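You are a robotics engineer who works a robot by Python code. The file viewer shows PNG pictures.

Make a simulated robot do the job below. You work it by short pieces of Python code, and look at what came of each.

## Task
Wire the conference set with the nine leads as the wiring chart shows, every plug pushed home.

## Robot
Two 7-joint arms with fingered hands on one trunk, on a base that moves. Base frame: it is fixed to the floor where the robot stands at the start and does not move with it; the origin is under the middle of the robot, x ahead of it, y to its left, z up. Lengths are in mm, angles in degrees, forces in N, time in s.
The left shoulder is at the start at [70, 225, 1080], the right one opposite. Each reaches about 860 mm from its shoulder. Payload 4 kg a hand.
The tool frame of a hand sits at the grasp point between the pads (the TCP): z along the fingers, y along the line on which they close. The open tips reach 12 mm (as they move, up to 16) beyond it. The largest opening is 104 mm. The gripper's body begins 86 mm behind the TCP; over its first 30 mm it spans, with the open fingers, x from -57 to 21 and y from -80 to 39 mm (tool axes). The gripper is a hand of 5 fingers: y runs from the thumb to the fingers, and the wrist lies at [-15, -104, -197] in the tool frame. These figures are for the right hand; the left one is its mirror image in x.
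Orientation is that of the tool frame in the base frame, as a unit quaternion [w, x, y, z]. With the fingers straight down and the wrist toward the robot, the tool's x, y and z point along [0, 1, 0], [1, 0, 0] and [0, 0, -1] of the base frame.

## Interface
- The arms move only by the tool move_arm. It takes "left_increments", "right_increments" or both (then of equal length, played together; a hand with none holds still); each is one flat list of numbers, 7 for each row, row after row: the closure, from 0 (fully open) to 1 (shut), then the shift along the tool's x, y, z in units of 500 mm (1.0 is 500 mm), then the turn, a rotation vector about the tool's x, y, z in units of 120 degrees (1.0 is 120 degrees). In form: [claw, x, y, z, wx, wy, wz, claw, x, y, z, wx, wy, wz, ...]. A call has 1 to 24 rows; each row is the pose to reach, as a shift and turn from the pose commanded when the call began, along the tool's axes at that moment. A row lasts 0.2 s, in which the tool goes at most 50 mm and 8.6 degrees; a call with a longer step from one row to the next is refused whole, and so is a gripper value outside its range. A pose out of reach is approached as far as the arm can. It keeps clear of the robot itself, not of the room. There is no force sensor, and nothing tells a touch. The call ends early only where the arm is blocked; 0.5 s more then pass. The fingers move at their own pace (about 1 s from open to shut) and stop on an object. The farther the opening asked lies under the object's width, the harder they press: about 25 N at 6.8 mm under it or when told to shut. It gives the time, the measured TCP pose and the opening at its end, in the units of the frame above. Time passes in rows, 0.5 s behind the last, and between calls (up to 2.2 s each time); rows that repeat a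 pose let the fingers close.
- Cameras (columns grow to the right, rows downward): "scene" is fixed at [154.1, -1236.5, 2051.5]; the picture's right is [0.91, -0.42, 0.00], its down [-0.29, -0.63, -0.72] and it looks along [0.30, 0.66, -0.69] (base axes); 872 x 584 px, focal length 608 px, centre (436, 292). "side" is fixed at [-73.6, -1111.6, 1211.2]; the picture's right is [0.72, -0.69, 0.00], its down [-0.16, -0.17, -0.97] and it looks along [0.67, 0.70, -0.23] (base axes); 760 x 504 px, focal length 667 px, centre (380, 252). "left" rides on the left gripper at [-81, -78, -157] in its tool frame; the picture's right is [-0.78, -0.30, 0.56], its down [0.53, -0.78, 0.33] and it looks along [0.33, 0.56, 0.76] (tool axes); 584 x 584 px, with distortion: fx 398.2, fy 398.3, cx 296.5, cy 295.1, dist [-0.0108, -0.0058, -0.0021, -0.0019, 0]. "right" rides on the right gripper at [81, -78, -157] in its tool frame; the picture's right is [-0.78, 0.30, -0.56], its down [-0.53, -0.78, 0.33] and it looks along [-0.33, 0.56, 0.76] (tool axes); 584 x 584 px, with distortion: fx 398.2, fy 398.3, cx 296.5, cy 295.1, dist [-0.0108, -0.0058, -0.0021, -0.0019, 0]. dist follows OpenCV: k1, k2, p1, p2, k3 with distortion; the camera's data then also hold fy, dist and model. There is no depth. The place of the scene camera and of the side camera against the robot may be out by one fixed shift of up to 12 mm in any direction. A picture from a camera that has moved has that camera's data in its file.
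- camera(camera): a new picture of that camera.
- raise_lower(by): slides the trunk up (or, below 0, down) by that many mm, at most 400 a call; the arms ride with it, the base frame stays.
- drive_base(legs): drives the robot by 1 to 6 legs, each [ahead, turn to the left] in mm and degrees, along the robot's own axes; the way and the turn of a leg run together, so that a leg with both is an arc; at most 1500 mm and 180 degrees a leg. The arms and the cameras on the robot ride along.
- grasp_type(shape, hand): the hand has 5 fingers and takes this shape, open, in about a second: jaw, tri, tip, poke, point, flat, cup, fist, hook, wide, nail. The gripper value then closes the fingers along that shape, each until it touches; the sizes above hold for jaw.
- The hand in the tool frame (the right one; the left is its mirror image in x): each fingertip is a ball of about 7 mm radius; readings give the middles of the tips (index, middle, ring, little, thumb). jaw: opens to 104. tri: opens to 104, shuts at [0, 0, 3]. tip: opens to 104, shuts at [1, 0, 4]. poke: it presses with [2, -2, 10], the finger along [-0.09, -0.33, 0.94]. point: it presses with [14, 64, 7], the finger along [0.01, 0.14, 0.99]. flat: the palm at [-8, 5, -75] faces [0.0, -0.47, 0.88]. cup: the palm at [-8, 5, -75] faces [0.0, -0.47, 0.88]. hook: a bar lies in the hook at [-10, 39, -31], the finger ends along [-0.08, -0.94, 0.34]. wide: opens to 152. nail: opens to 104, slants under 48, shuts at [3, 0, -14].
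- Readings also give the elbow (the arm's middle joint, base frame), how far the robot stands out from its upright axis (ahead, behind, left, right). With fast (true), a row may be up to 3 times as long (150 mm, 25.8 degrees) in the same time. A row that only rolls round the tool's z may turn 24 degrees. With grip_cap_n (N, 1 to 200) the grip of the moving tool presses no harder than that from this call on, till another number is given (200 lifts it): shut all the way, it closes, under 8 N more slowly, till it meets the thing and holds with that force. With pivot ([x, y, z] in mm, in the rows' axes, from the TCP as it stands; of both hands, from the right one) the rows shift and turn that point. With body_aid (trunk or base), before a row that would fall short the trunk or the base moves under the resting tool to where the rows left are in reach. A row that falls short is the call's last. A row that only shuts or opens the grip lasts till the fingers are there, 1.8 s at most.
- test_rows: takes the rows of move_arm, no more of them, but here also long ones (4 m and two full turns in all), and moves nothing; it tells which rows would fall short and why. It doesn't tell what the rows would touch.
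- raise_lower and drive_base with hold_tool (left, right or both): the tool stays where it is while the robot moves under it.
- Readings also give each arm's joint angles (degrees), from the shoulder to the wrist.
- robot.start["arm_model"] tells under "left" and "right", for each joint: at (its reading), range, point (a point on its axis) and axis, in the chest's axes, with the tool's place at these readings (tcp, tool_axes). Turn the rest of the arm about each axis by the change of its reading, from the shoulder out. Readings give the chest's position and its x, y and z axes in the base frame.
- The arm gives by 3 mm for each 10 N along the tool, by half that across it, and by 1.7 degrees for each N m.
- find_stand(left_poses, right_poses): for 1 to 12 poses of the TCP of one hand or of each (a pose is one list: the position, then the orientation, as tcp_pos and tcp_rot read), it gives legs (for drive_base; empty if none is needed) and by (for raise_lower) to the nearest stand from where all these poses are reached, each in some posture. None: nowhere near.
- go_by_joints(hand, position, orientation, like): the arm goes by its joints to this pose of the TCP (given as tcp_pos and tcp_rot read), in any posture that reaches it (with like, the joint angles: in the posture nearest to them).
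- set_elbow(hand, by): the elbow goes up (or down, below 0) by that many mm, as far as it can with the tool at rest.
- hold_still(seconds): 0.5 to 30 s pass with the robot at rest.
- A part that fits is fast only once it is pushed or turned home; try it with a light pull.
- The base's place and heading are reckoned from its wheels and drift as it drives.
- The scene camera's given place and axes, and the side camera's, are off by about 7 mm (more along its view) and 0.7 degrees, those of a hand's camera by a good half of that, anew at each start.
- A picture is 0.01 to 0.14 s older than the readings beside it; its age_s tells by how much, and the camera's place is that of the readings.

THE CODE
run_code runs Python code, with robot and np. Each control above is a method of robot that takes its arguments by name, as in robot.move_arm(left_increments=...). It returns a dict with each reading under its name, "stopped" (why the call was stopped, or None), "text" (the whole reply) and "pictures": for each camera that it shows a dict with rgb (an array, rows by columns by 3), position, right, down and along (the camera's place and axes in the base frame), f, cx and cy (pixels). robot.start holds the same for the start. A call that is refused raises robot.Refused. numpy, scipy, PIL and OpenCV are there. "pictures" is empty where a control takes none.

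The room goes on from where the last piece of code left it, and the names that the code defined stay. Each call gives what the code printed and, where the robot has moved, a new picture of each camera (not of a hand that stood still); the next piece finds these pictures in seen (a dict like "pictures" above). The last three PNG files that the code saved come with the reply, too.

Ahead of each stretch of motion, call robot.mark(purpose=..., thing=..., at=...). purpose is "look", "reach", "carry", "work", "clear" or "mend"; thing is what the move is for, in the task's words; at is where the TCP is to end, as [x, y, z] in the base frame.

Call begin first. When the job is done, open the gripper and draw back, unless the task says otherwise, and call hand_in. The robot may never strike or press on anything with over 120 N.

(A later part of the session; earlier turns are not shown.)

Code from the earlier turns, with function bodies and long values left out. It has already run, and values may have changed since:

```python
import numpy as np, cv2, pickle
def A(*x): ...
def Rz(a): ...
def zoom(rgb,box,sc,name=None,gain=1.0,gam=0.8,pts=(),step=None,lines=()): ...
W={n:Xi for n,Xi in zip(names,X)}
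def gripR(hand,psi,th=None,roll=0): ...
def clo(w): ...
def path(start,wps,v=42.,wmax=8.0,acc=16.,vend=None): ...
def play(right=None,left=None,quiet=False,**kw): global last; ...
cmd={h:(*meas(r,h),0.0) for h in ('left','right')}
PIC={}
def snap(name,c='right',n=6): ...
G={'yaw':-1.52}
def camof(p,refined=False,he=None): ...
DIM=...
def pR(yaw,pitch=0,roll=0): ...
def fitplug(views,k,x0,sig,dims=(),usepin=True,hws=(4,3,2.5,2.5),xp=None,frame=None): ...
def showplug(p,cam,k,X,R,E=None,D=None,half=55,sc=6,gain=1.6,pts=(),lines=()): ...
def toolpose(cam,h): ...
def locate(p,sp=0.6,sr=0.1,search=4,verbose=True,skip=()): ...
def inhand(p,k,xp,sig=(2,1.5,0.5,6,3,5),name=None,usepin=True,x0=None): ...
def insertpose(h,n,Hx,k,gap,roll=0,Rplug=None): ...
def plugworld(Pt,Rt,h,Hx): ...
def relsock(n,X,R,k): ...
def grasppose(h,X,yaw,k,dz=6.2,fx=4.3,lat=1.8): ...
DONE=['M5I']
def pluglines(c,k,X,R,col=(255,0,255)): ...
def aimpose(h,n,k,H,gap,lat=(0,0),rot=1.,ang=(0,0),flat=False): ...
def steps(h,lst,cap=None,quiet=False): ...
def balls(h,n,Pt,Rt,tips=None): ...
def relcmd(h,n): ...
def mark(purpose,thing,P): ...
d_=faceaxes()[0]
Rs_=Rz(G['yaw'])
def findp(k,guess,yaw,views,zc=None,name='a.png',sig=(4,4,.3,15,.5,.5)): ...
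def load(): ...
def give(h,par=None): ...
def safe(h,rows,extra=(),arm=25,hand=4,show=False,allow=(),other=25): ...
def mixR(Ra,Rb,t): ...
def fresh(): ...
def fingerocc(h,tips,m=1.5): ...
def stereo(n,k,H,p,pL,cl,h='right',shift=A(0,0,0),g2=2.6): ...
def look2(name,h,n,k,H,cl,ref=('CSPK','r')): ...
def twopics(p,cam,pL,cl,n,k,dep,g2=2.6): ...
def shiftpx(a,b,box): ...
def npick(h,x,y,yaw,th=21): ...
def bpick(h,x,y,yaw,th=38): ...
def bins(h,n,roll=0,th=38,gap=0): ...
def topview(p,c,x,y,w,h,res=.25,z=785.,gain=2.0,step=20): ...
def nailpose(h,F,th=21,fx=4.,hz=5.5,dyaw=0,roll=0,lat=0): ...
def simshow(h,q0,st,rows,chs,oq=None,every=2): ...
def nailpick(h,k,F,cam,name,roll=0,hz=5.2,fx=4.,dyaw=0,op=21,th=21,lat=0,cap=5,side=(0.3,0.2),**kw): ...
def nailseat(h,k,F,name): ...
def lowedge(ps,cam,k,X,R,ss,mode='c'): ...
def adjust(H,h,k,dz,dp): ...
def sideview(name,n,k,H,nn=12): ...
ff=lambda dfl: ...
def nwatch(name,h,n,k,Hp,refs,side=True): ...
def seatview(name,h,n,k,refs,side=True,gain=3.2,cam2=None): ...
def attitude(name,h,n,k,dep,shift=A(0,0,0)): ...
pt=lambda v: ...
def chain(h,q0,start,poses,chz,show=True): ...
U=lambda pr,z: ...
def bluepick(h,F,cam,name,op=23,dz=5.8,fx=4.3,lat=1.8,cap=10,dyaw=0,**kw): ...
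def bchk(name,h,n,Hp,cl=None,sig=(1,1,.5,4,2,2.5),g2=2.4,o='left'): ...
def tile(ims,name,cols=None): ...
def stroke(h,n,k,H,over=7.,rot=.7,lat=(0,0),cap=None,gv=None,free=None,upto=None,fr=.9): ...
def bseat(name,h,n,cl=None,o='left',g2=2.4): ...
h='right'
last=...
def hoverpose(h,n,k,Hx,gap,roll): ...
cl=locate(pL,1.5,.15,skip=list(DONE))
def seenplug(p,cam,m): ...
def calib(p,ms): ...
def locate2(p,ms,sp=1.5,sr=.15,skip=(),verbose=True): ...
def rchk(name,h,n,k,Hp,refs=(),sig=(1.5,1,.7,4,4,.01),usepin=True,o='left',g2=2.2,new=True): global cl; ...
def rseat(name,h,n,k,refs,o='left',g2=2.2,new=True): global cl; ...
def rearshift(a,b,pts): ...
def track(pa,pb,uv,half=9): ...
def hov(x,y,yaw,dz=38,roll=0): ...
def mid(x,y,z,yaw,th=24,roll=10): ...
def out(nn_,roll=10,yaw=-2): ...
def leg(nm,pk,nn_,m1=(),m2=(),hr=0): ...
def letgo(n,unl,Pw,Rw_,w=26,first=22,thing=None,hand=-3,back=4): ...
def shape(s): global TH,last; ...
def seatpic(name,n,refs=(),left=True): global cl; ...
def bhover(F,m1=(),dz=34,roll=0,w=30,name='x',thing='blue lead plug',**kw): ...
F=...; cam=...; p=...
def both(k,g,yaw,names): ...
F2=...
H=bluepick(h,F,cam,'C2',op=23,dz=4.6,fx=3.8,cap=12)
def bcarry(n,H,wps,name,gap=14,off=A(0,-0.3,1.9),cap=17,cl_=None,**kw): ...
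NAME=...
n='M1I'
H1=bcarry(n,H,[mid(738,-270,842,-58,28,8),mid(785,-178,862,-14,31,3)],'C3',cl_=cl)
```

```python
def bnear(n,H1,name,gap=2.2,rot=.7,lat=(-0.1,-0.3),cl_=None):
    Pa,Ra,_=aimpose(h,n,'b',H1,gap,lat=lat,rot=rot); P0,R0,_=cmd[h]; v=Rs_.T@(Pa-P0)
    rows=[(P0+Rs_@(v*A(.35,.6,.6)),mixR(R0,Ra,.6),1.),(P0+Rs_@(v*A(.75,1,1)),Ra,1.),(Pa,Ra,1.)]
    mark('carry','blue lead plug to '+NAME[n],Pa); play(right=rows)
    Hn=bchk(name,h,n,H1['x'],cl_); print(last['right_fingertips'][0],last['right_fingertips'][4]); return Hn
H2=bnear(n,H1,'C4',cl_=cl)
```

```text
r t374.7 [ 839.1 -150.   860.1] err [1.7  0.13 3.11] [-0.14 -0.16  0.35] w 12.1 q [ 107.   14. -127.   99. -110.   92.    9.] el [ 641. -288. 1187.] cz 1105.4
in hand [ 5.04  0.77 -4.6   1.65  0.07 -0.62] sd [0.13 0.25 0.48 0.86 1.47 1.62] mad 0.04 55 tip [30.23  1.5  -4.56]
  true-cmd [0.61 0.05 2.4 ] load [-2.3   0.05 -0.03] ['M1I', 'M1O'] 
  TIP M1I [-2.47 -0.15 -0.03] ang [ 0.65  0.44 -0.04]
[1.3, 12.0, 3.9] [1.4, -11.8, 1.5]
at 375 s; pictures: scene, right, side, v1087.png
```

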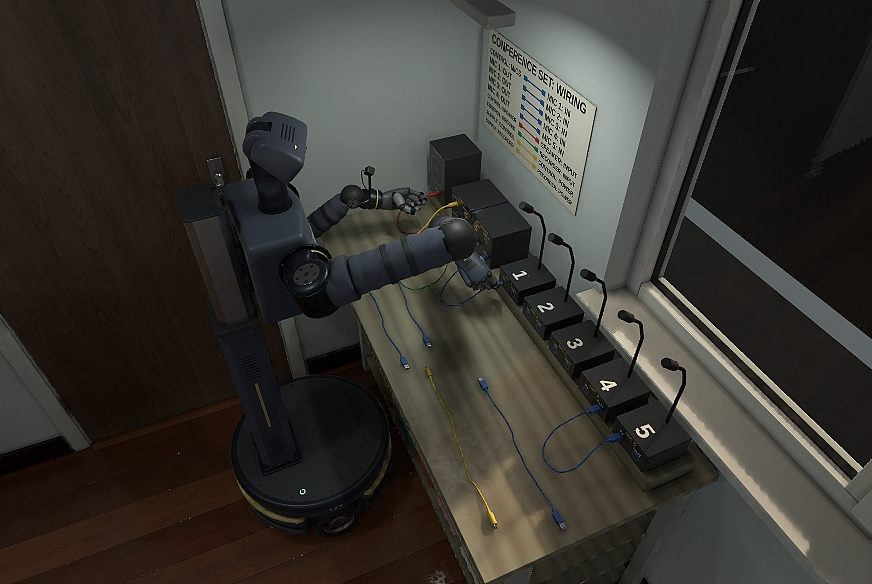

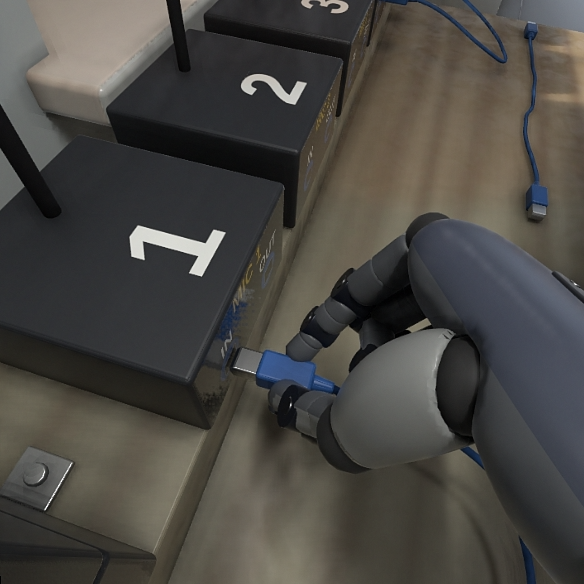

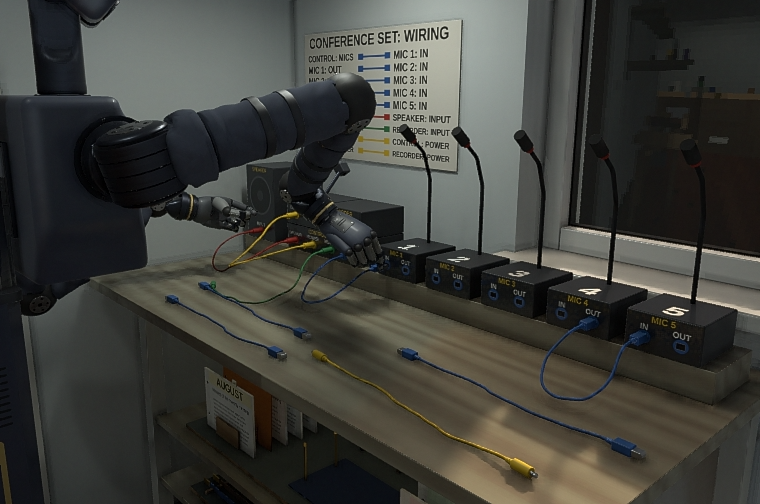

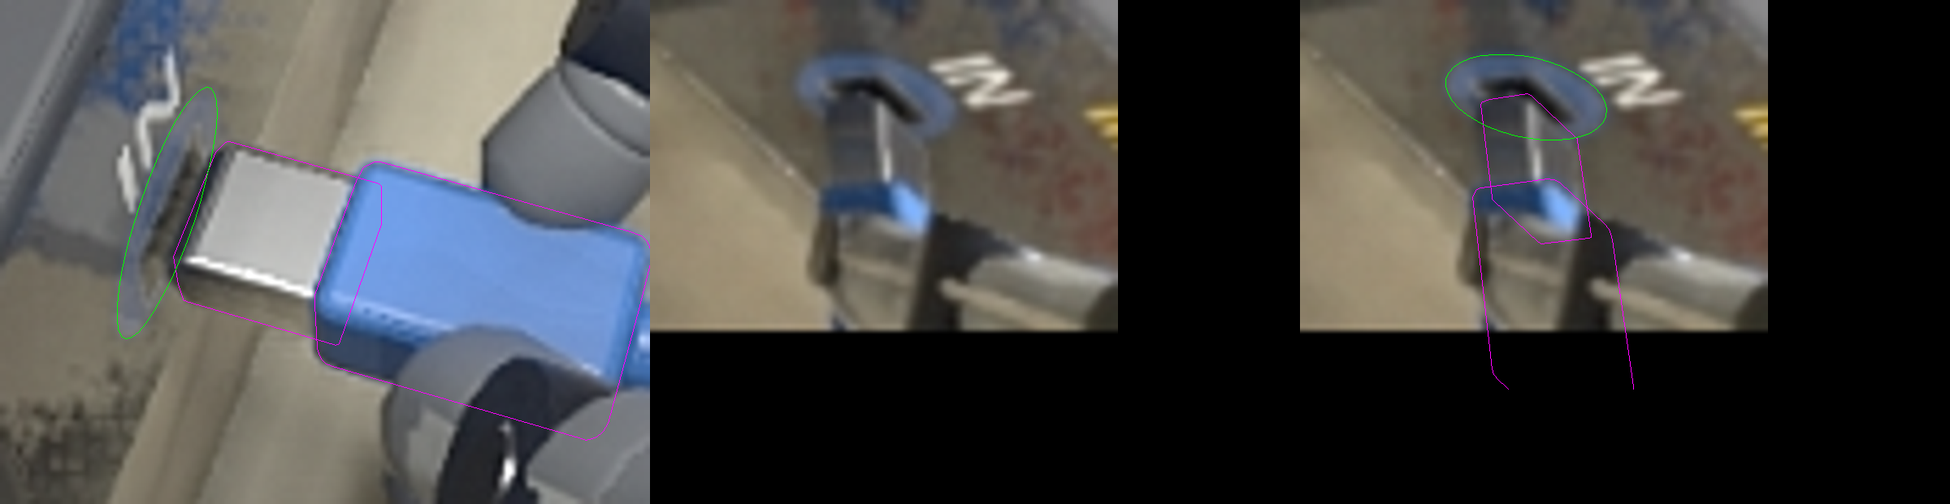

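```python
mark('work','blue lead plug into '+NAME[n],cmd[h][0]+d_*15)
U0=relcmd(h,n)+A(12.5-H2['rel'][0][0],0,0)
r=steps(h,[(3.0,0,0),(5.5,-0.05,-0.05),(7.5,-0.2,-0.2)])
H3=bchk('C5',h,n,H2['x'],cl); print(last['right_fingertips'][0],last['right_fingertips'][4],give(h)[:2])
```

```text
r t375.5 [ 845.  -150.2  859.9] err [0.11 0.34 3.11] [-0.14 -0.16  0.35] w 12.1 q [ 106.   14. -127.   98. -110.   92.    8.] el [ 642. -291. 1186.] cz 1104.9
in hand [ 4.59  0.77 -4.63  2.45  0.97 -0.33] sd [0.12 0.24 0.47 0.82 1.43 1.63] mad 0.07 58 tip [29.76  1.84 -4.2 ]
  true-cmd [-1.71  0.29  3.11] load [-2.87 -4.54 -0.03] ['M1I', 'M1O'] 
  TIP M1I [2.22 0.27 0.74] ang [1.48 1.13 0.28]
[1.3, 12.0, 3.9] [0.1, -11.5, 2.5] (array([-1.  ,  0.02, -0.16]), np.float64(0.24566514335148154))
at 375 s; pictures: scene, right, side, v1088.png
```

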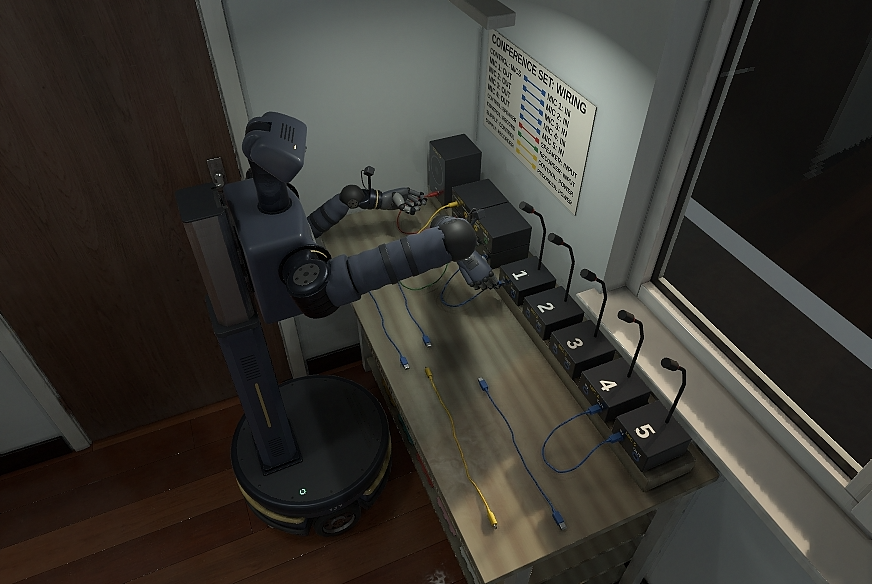

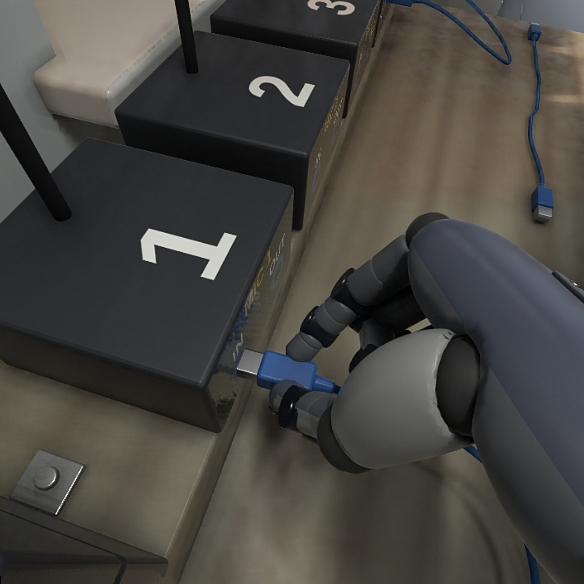

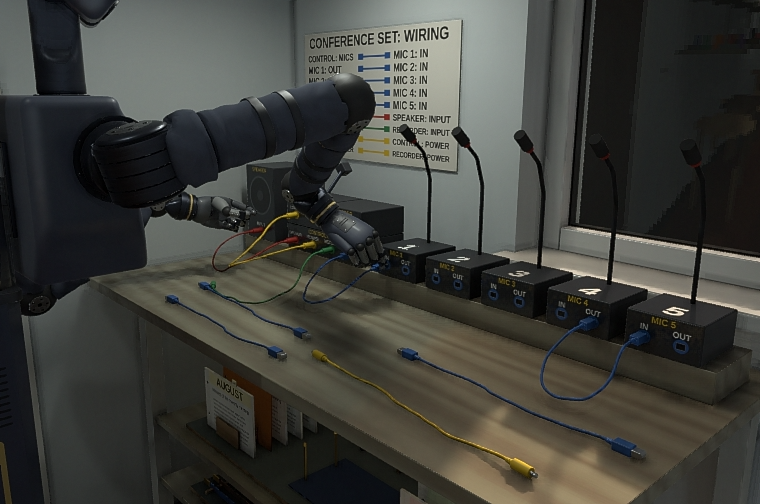

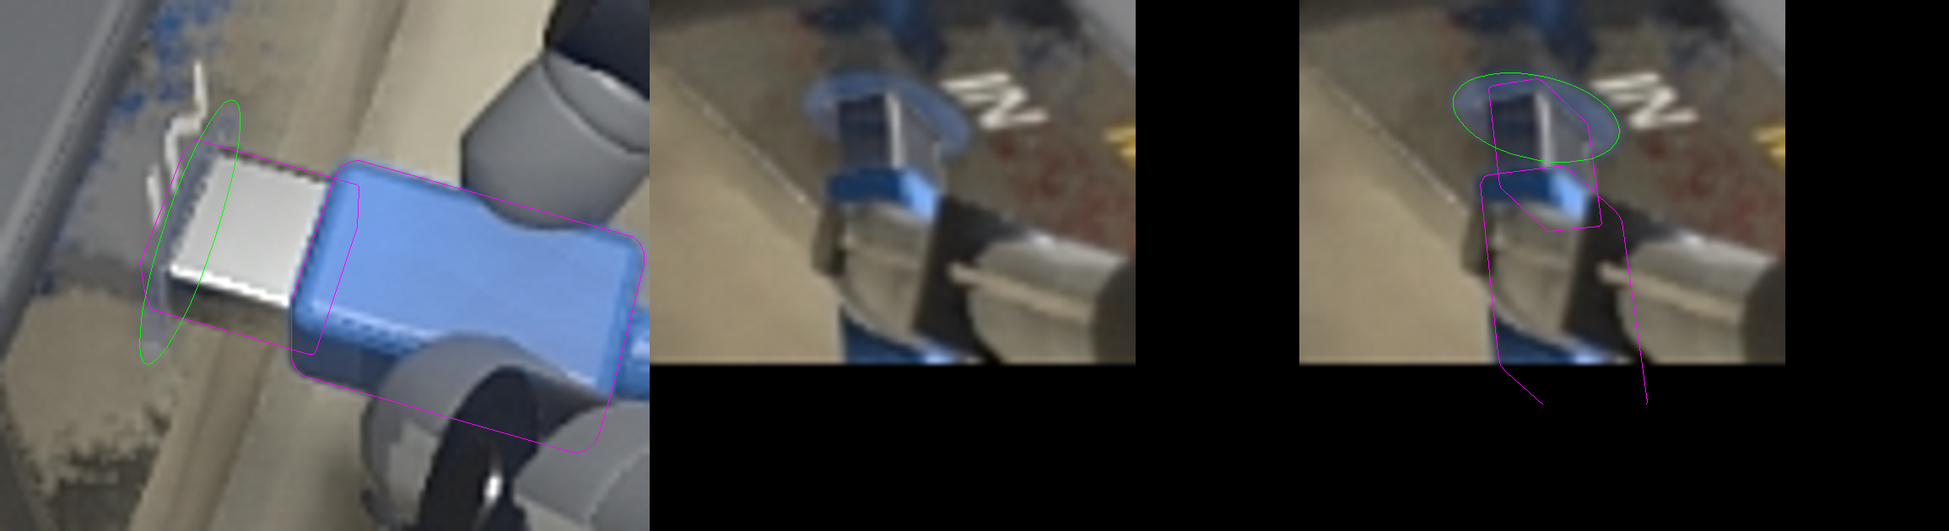

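```python
r=steps(h,[(1.2,-0.1,-0.4),(3.0,-0.15,-0.6)],cap=20)
H4=bchk('C6',h,n,H3['x'],cl); print(last['right_fingertips'][0],last['right_fingertips'][4])
```

```text
r t376.1 [ 847.2 -150.9  860.3] err [-0.68 -0.12  4.11] [-0.14 -0.16  0.35] w 11.2 q [ 106.   14. -127.   97. -110.   91.    8.] el [ 641. -291. 1186.] cz 1104.9
in hand [ 4.25  0.54 -4.69  5.71  2.32 -0.15] sd [0.11 0.24 0.45 0.78 1.21 2.23] mad 0.07 58 tip [29.3   3.04 -3.66]
  true-cmd [-1.54 -0.17  3.42] load [-2.3  -6.26 -0.61] ['M1I'] 
  TIP M1I [4.96 0.85 1.06] ang [4.72 2.65 0.36]
[1.9, 12.5, 3.8] [-0.9, -11.8, 2.2]
at 376 s; pictures: scene, right, side, v1089.png
```

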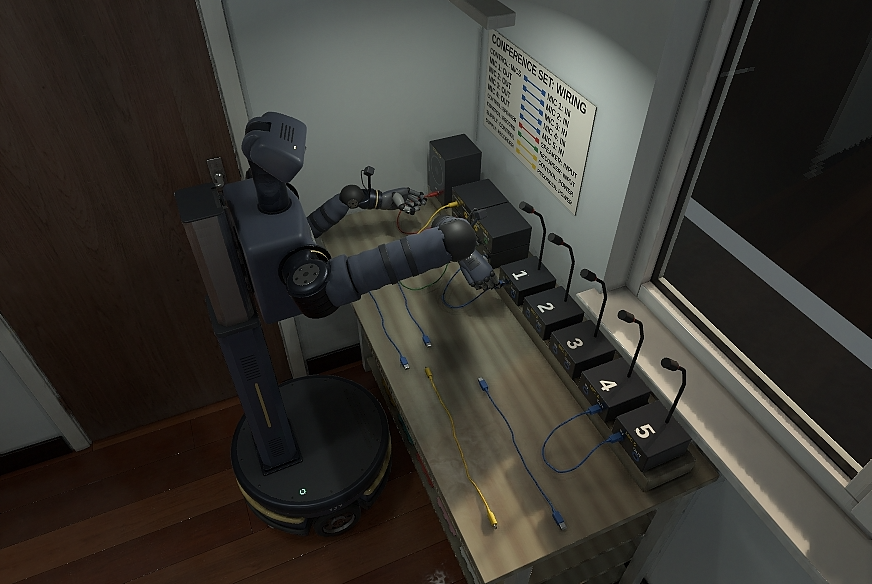

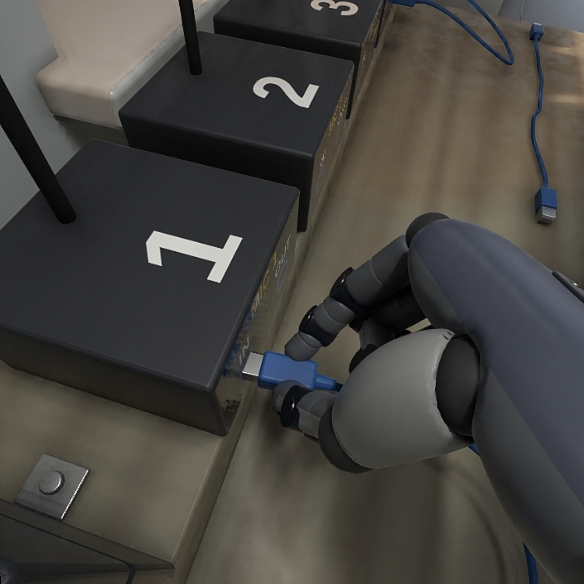

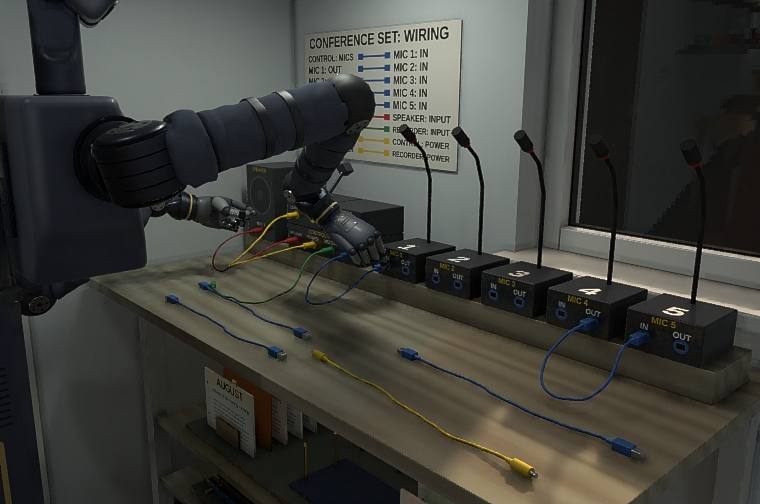

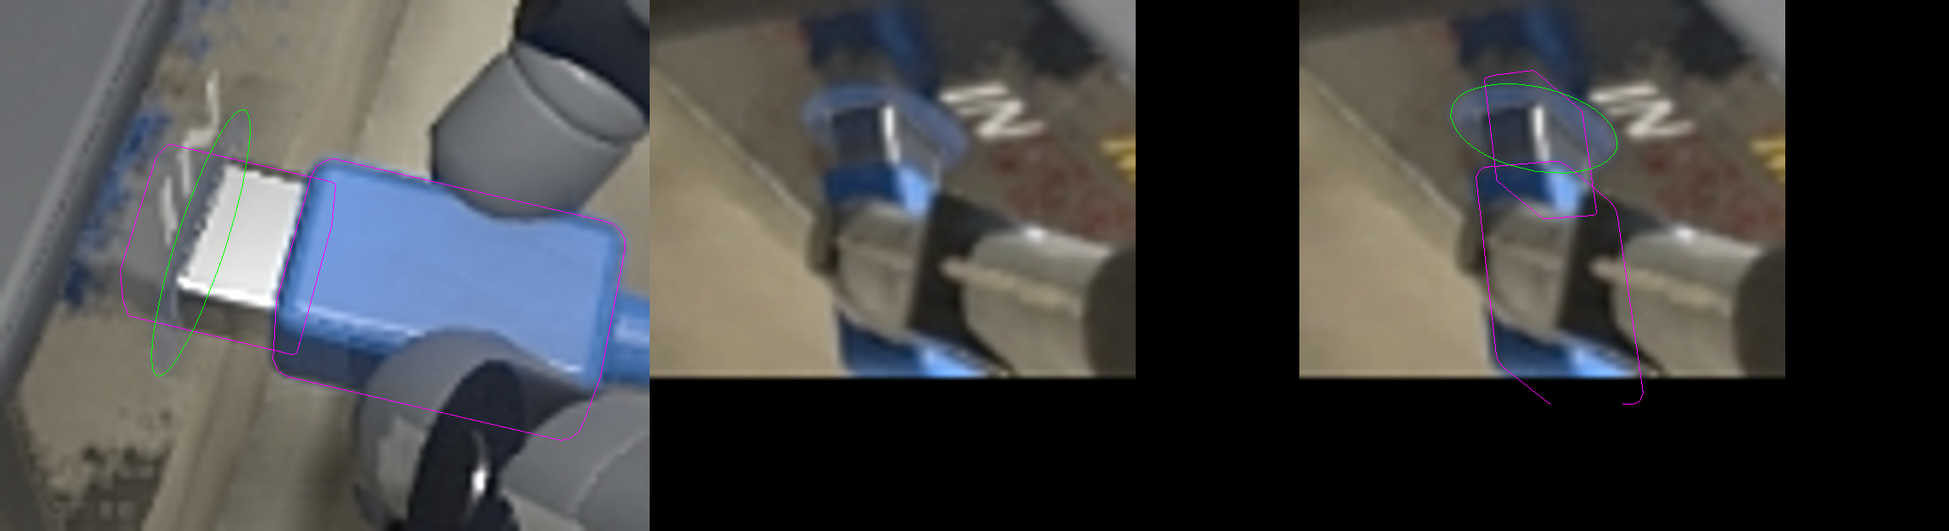

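```python
r=steps(h,[(2.5,0.8,0),(6.0,0.8,-0.1),(9.5,0.6,-0.4),(12.5,0.4,-0.8)],cap=22)
cam,Pt,Rt=bseat('C7',h,n,cl); print(last['right_fingertips'][0],last['right_fingertips'][4],'U0',U0)
```

```text
r t377.4 [ 853.  -151.2  860.6] err [-7.39 -0.47  5.21] [-0.37  0.21 -0.08] w 11.2 q [ 106.   13. -126.   95. -109.   91.    6.] el [ 644. -285. 1182.] cz 1106.3
  true-cmd [-7.98  1.55  4.74] cmd [-10.36  -1.17   0.33] load [ -2.3  -18.86  -1.18] pinch [-18.9   -0.59   1.97] [] [ 106.   13. -126.   95. -109.   91.    6.]
[0.9, 11.8, 3.9] [-5.1, -9.8, 0.8] U0 [-18.4   -1.22   1.93]
at 377 s; pictures: scene, right, side, v1090.png
```

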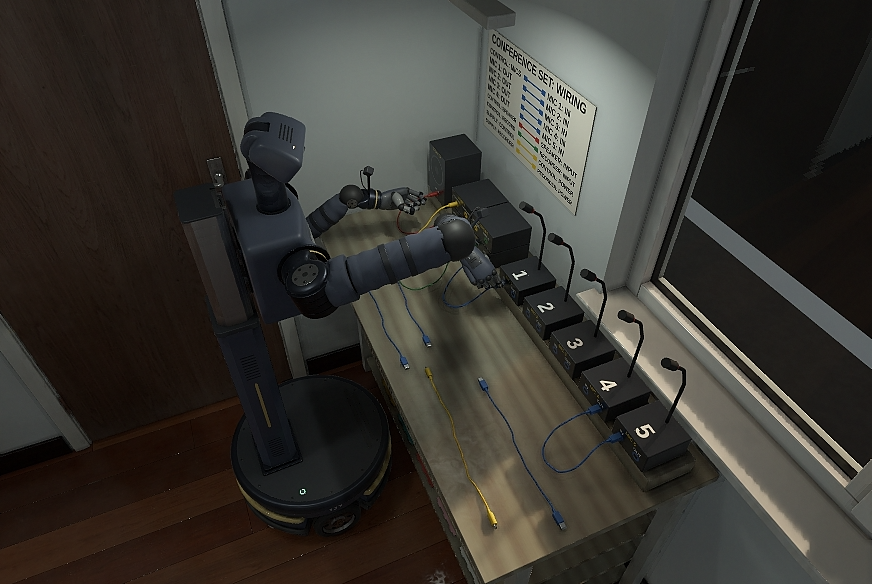

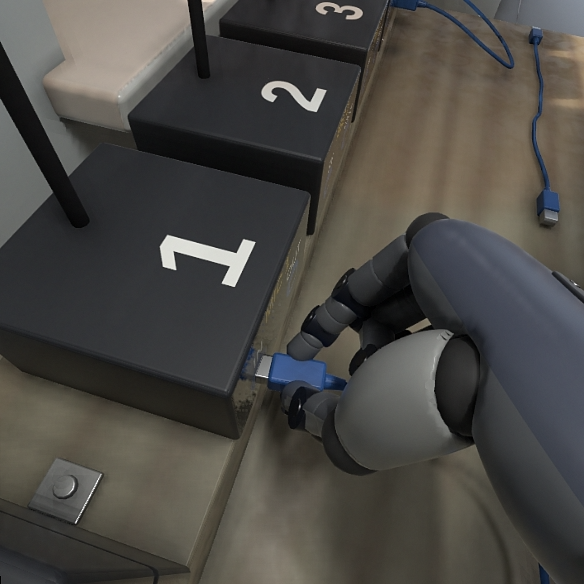

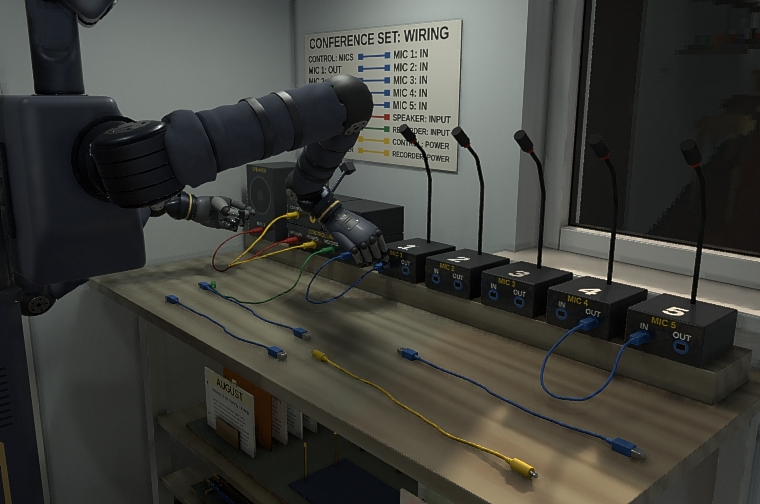

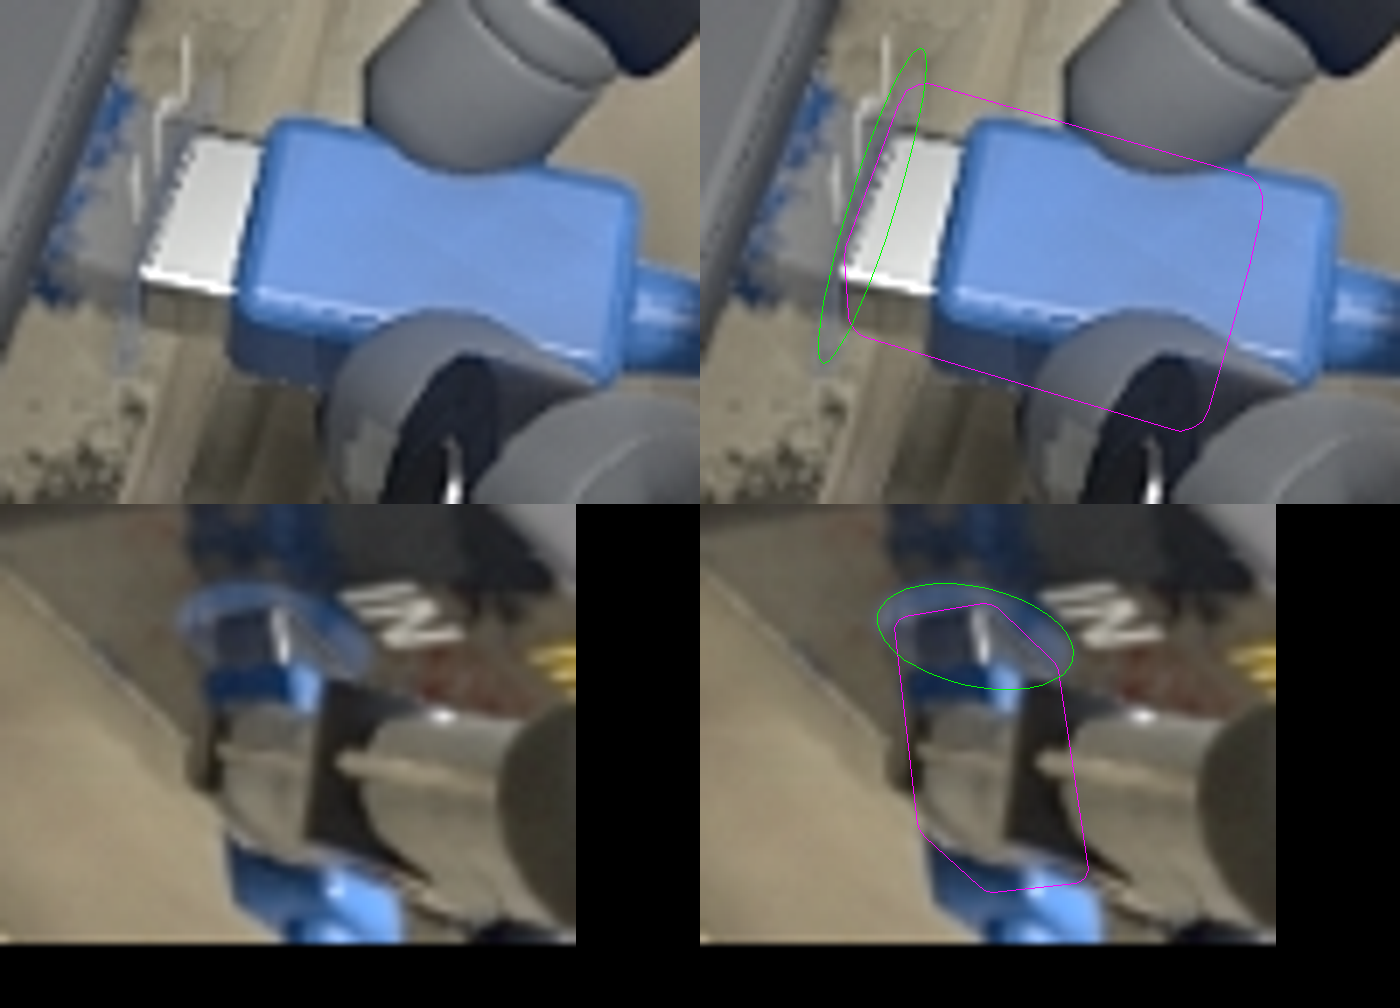

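```python
p=PIC['C7']; cam=camof(p,True); Pt,Rt=toolpose(cam,h); Rw=Rt@gripR(h,0).T; X=W[n]-d_*(12.7+5.8)+A(0,-2,0); xin=np.r_[Rw.T@(X-Pt),8,1,0]; xin[2]=-4.7
Hn=inhand(p,'b',xin,sig=(2,2,.5,5,2,2),usepin=False,x0=xin); X,R=plugworld(Pt,Rt,h,Hn['x']); print(relsock(n,X,R,'b'),Rs_.T@(X-W[n])); print(balls(h,n,Pt,Rt))
pL=PIC['C7L']; cl=camof(pL,True); c2=cl.proj(X); b2=(*(c2-A(36,34)),*(c2+A(36,26)))
tile([Hn['im'],zoom(pL['rgb'],b2,9,None,2.4,lines=pluglines(cl,'b',X,R))],fresh())
for k in ('C4','C5','C6','C7'): print(k,PIC[k]['r']['right_tcp_pos'],PIC[k]['dpose'])
```

```text
in hand [-0.07 -2.25 -4.83 -3.09  2.17 -1.07] sd [0.14 0.25 0.49 0.96 1.4  1.88] mad 0.34 57 tip [25.07 -3.61 -3.87]
(array([ 6.64, -3.74,  1.19]), array([-4.32,  2.16, -0.86])) [-18.47  -1.85   0.24]
[array([-15.77, -11.46,   2.2 ]), array([-22.04,  10.28,   1.74])]
C4 [839.1, -150.0, 860.1] [-0.67 -0.72  0.58 -0.01 -0.    0.01]
C5 [845.0, -150.2, 859.9] [ 0.3  -0.72  0.47 -0.   -0.    0.01]
C6 [847.2, -150.9, 860.3] [-0.25 -1.25  0.43  0.   -0.   -0.  ]
C7 [853.0, -151.2, 860.6] [0. 0. 0. 0. 0. 0.]
at 377 s; pictures: v1091.png
```

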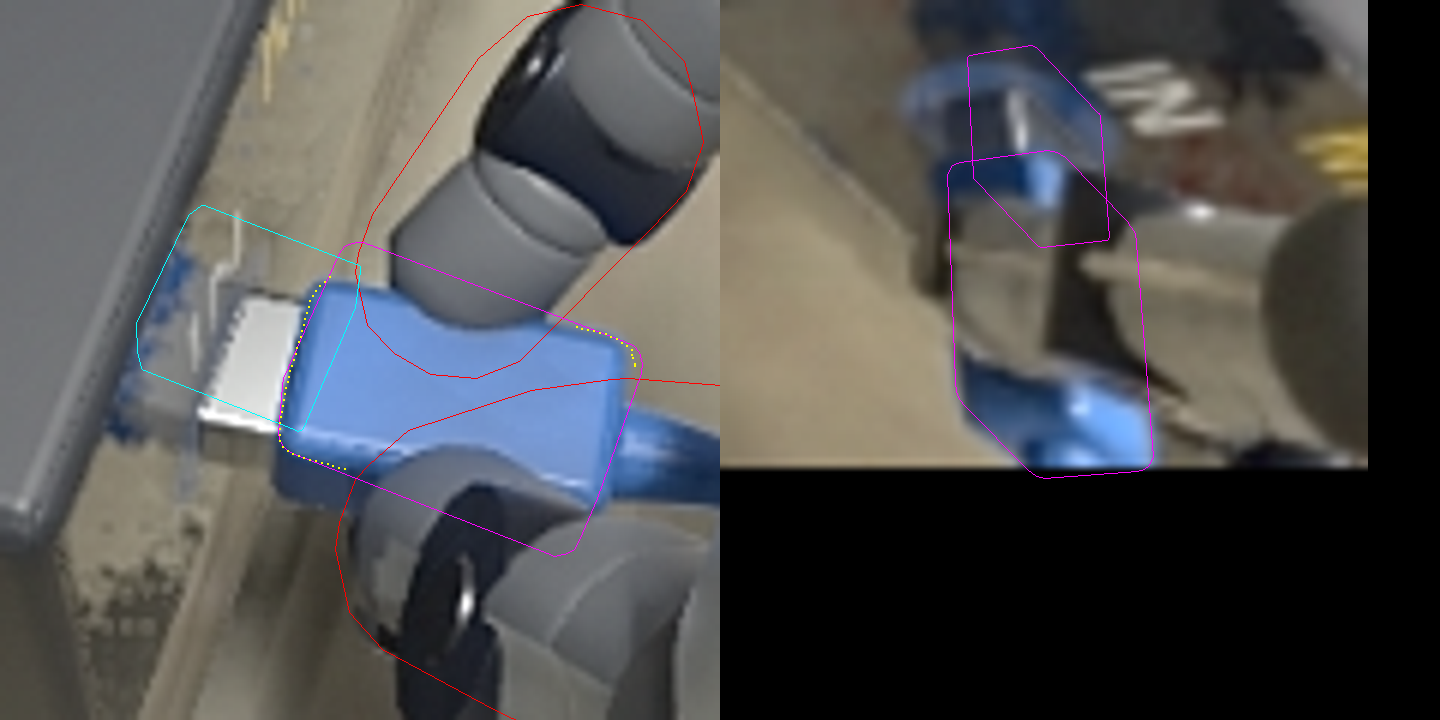

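```python
def wfit(name,n,depth,yaw,y0=0,pitch=0,z0=0,k='b'):
    p=PIC[name]; cam=camof(p,True); occ=fingerocc(h,np.array(p['r'][h+'_fingertips'])); best=None
    for dy in (-1.5,0,1.5):
        x=np.r_[W[n]+Rs_@A(depth-DIM[k]['L']-DIM[k]['pl'],y0+dy,z0),G['yaw']+yaw,pitch,0]
        Fx=fitplug([(p,cam,occ)],k,x,(2,2,.4,4,1.5,1.5),usepin=False,hws=(3,2.5,2))
        if best is None or Fx['mad']<best['mad']: best=Fx
    print(relsock(n,best['X'],best['R'],k),'centre',Rs_.T@(best['X']-W[n]),'mad %.2f'%best['mad']); return best
Fx=wfit('C7',n,6.6,7,-0.5)
tile([showplug(p,cam,'b',Fx['X'],Fx['R'],Fx['Es'][0],half=50,sc=6),zoom(pL['rgb'],b2,9,None,2.4,lines=pluglines(cl,'b',Fx['X'],Fx['R']))],fresh())
```

```text
(array([6.65, 2.5 , 0.07]), array([ 6.52,  0.4 , -0.04])) centre [-18.39  -0.36  -0.1 ] mad 0.05
at 377 s; pictures: v1092.png
```

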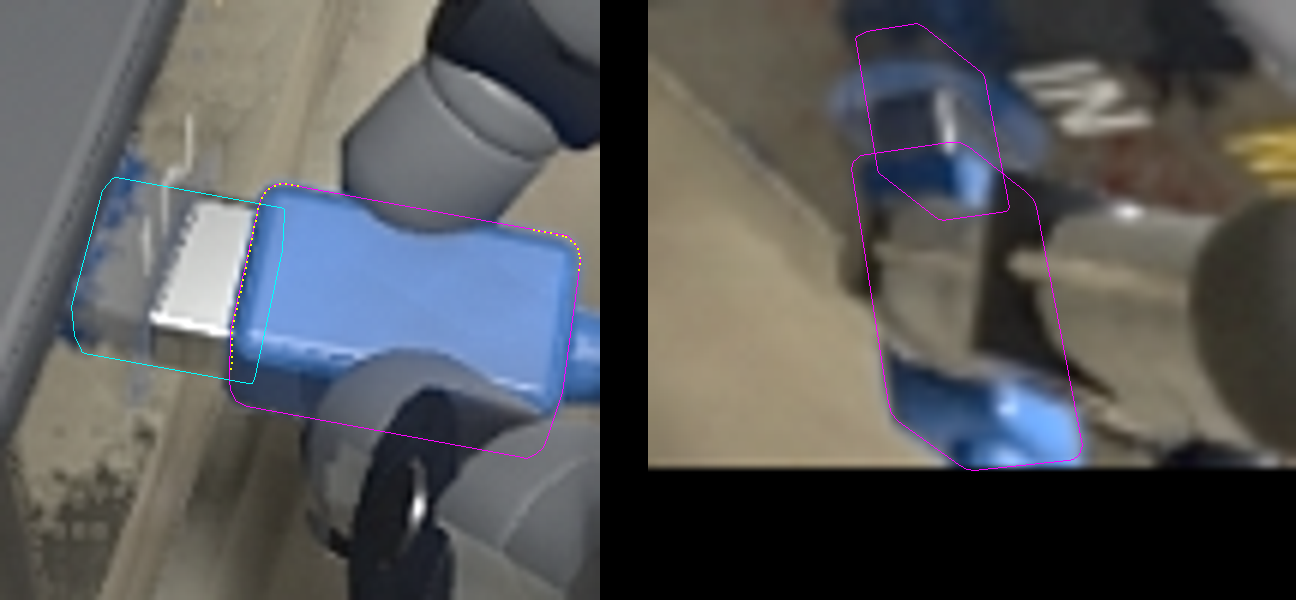

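```python
def twist(lst,piv,cap=None):
    """rows: (fwd,left,up,yaw[,pitch]) from the commanded pose, turning about piv (world)"""
    P,R,c=cmd[h]; rows=[]
    for s in lst:
        Q=Rs_@pR(s[3],s[4] if len(s)>4 else 0,s[5] if len(s)>5 else 0)@Rs_.T; rows.append((piv+Q@(P-piv)+Rs_@A(*s[:3]),Q@R,c))
    return play(right=rows,**({} if cap is None else dict(grip_cap_n=cap)))
mark('mend','blue lead plug cocked in MIC 1 IN',cmd[h][0])
r=twist([(-2.5,1.0,0.4,-2.5),(-2.5,2.2,0.4,-5),(-0.5,2.2,0.3,-5)],cmd[h][0])
cam,Pt,Rt=bseat('C8',h,n,cl); print(last['right_fingertips'][0],last['right_fingertips'][4])
```

```text
r t378.4 [ 854.9 -149.8  860.2] err [-5.05 -1.28  4.51] [-0.36  0.4   0.02] w 11.2 q [ 103.   12. -123.   91. -108.   96.    7.] el [ 647. -278. 1168.] cz 1103.2
  true-cmd [-6.33 -0.2   3.98] cmd [-10.86   1.03   0.63] load [ -2.3  -16.    -0.03] pinch [-18.29  -1.6    1.46] [] [ 103.   12. -123.   91. -108.   96.    7.]
[0.8, 13.8, 3.4] [-5.5, -8.7, 1.1]
at 378 s; pictures: scene, right, side, v1093.png
```

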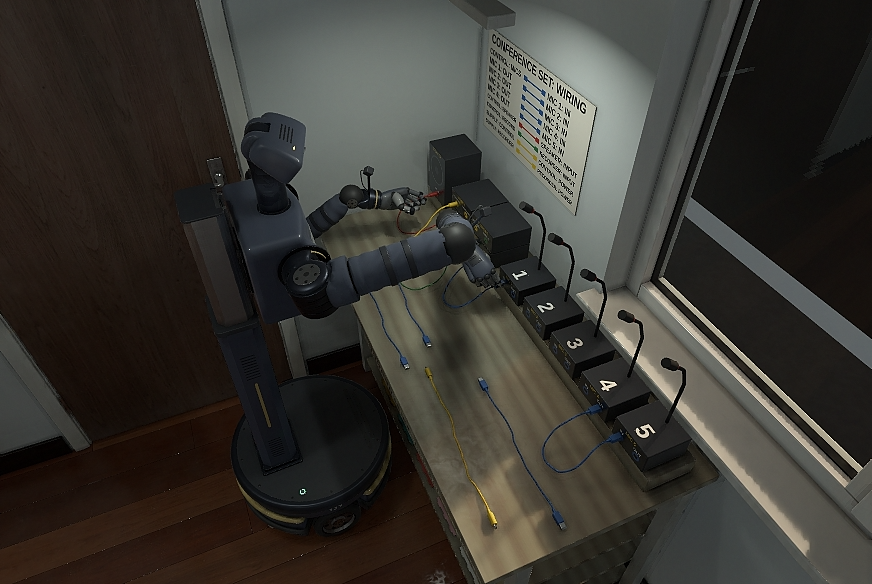

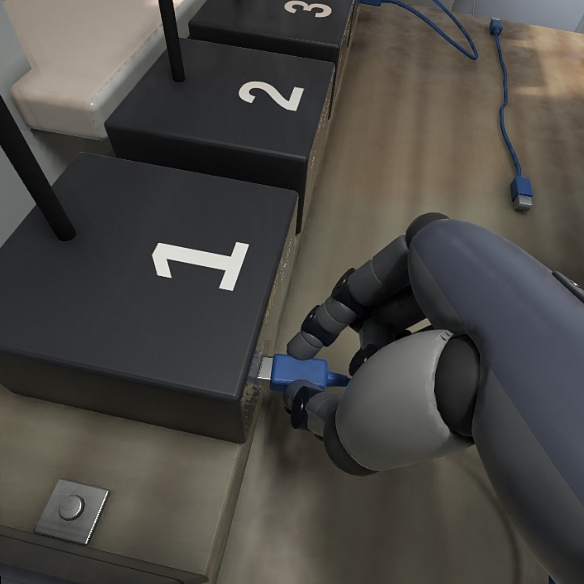

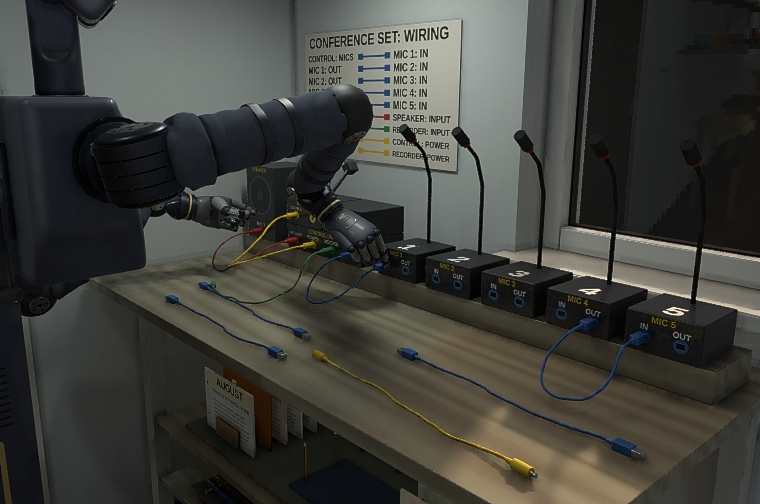

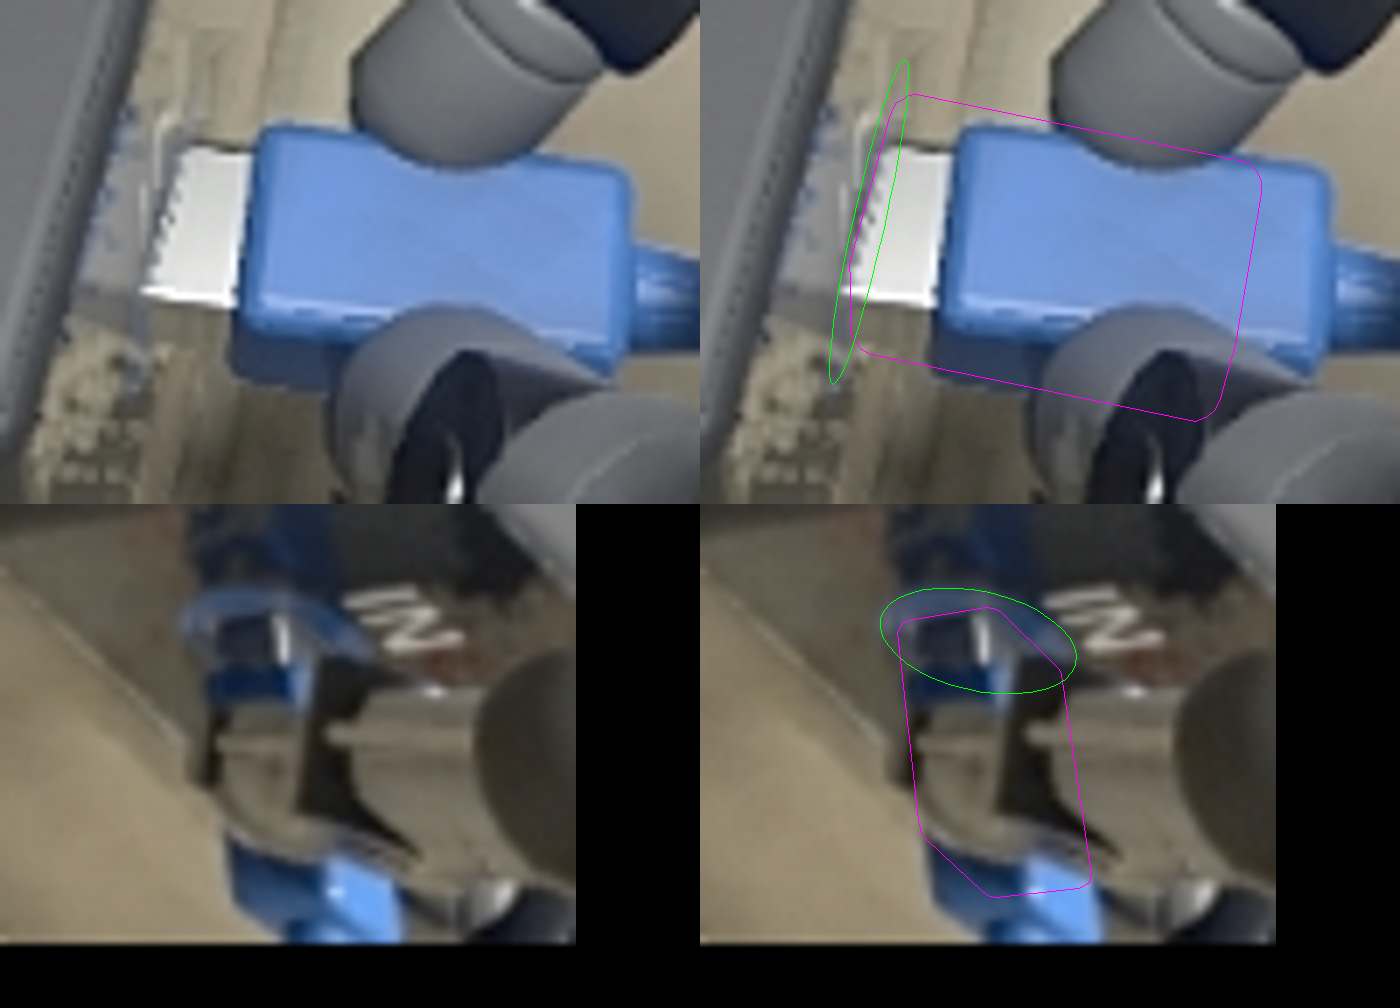

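```python
P,R,c=cmd[h]; o=clo(20)
Q=Rs_@Rz(2.0)@Rs_.T
P1=W[n]+Rs_@A(-18.6,-0.6,1.9); P2=W[n]+Rs_@A(-24.0,-0.2,1.9)
rows=[((P+P1)/2,R,1.),(P1,R,1.),(P1,R,o),(P2,Q@R,o),(P2,Q@R,o),(P2,Q@R,1.)]
mark('mend','blue lead plug cocked in MIC 1 IN',P2)
r=play(right=rows,grip_cap_n=18)
p=snap('C9',h,5); cam=locate(p,1.5,.15,skip=list(DONE),verbose=False); print(list(p['rings']),p['dpose']); Pt,Rt=toolpose(cam,h)
print('true-cmd',Rs_.T@(Pt-cmd[h][0]),load(),last['right_fingertips'][0],last['right_fingertips'][4],balls(h,n,Pt,Rt))
Fx=wfit('C9',n,6.6,2,-0.5)
pL=snap('C9L','left',6); cl=locate(pL,1.5,.15,skip=list(DONE),verbose=False); c2=cl.proj(Fx['X']); b2=(*(c2-A(36,34)),*(c2+A(36,26)))
tile([showplug(p,cam,'b',Fx['X'],Fx['R'],Fx['Es'][0],half=50,sc=6),zoom(pL['rgb'],b2,9,None,2.4,lines=pluglines(cl,'b',Fx['X'],Fx['R']))],fresh())
```

```text
r t381.5 [ 848.3 -150.1  858.8] err [ 1.52 -0.72  1.84] [-0.3   0.05  0.19] w 9.6 q [ 104.   14. -124.   95. -109.   96.    8.] el [ 644. -286. 1172.] cz 1104.0
[] [0. 0. 0. 0. 0. 0.]
true-cmd [-0.14  1.13  2.13] [-2.3  -0.53 -0.03] [1.2, 10.5, 4.6] [0.0, -12.6, 2.1] [array([-21.46,  -9.78,   0.73]), array([-22.12,  13.42,   2.28])]
(array([6.45, 2.63, 0.02]), array([1.94, 0.05, 0.02])) centre [-18.73   1.78  -0.01] mad 0.02
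at 381 s; pictures: scene, right, side, v1094.png
```

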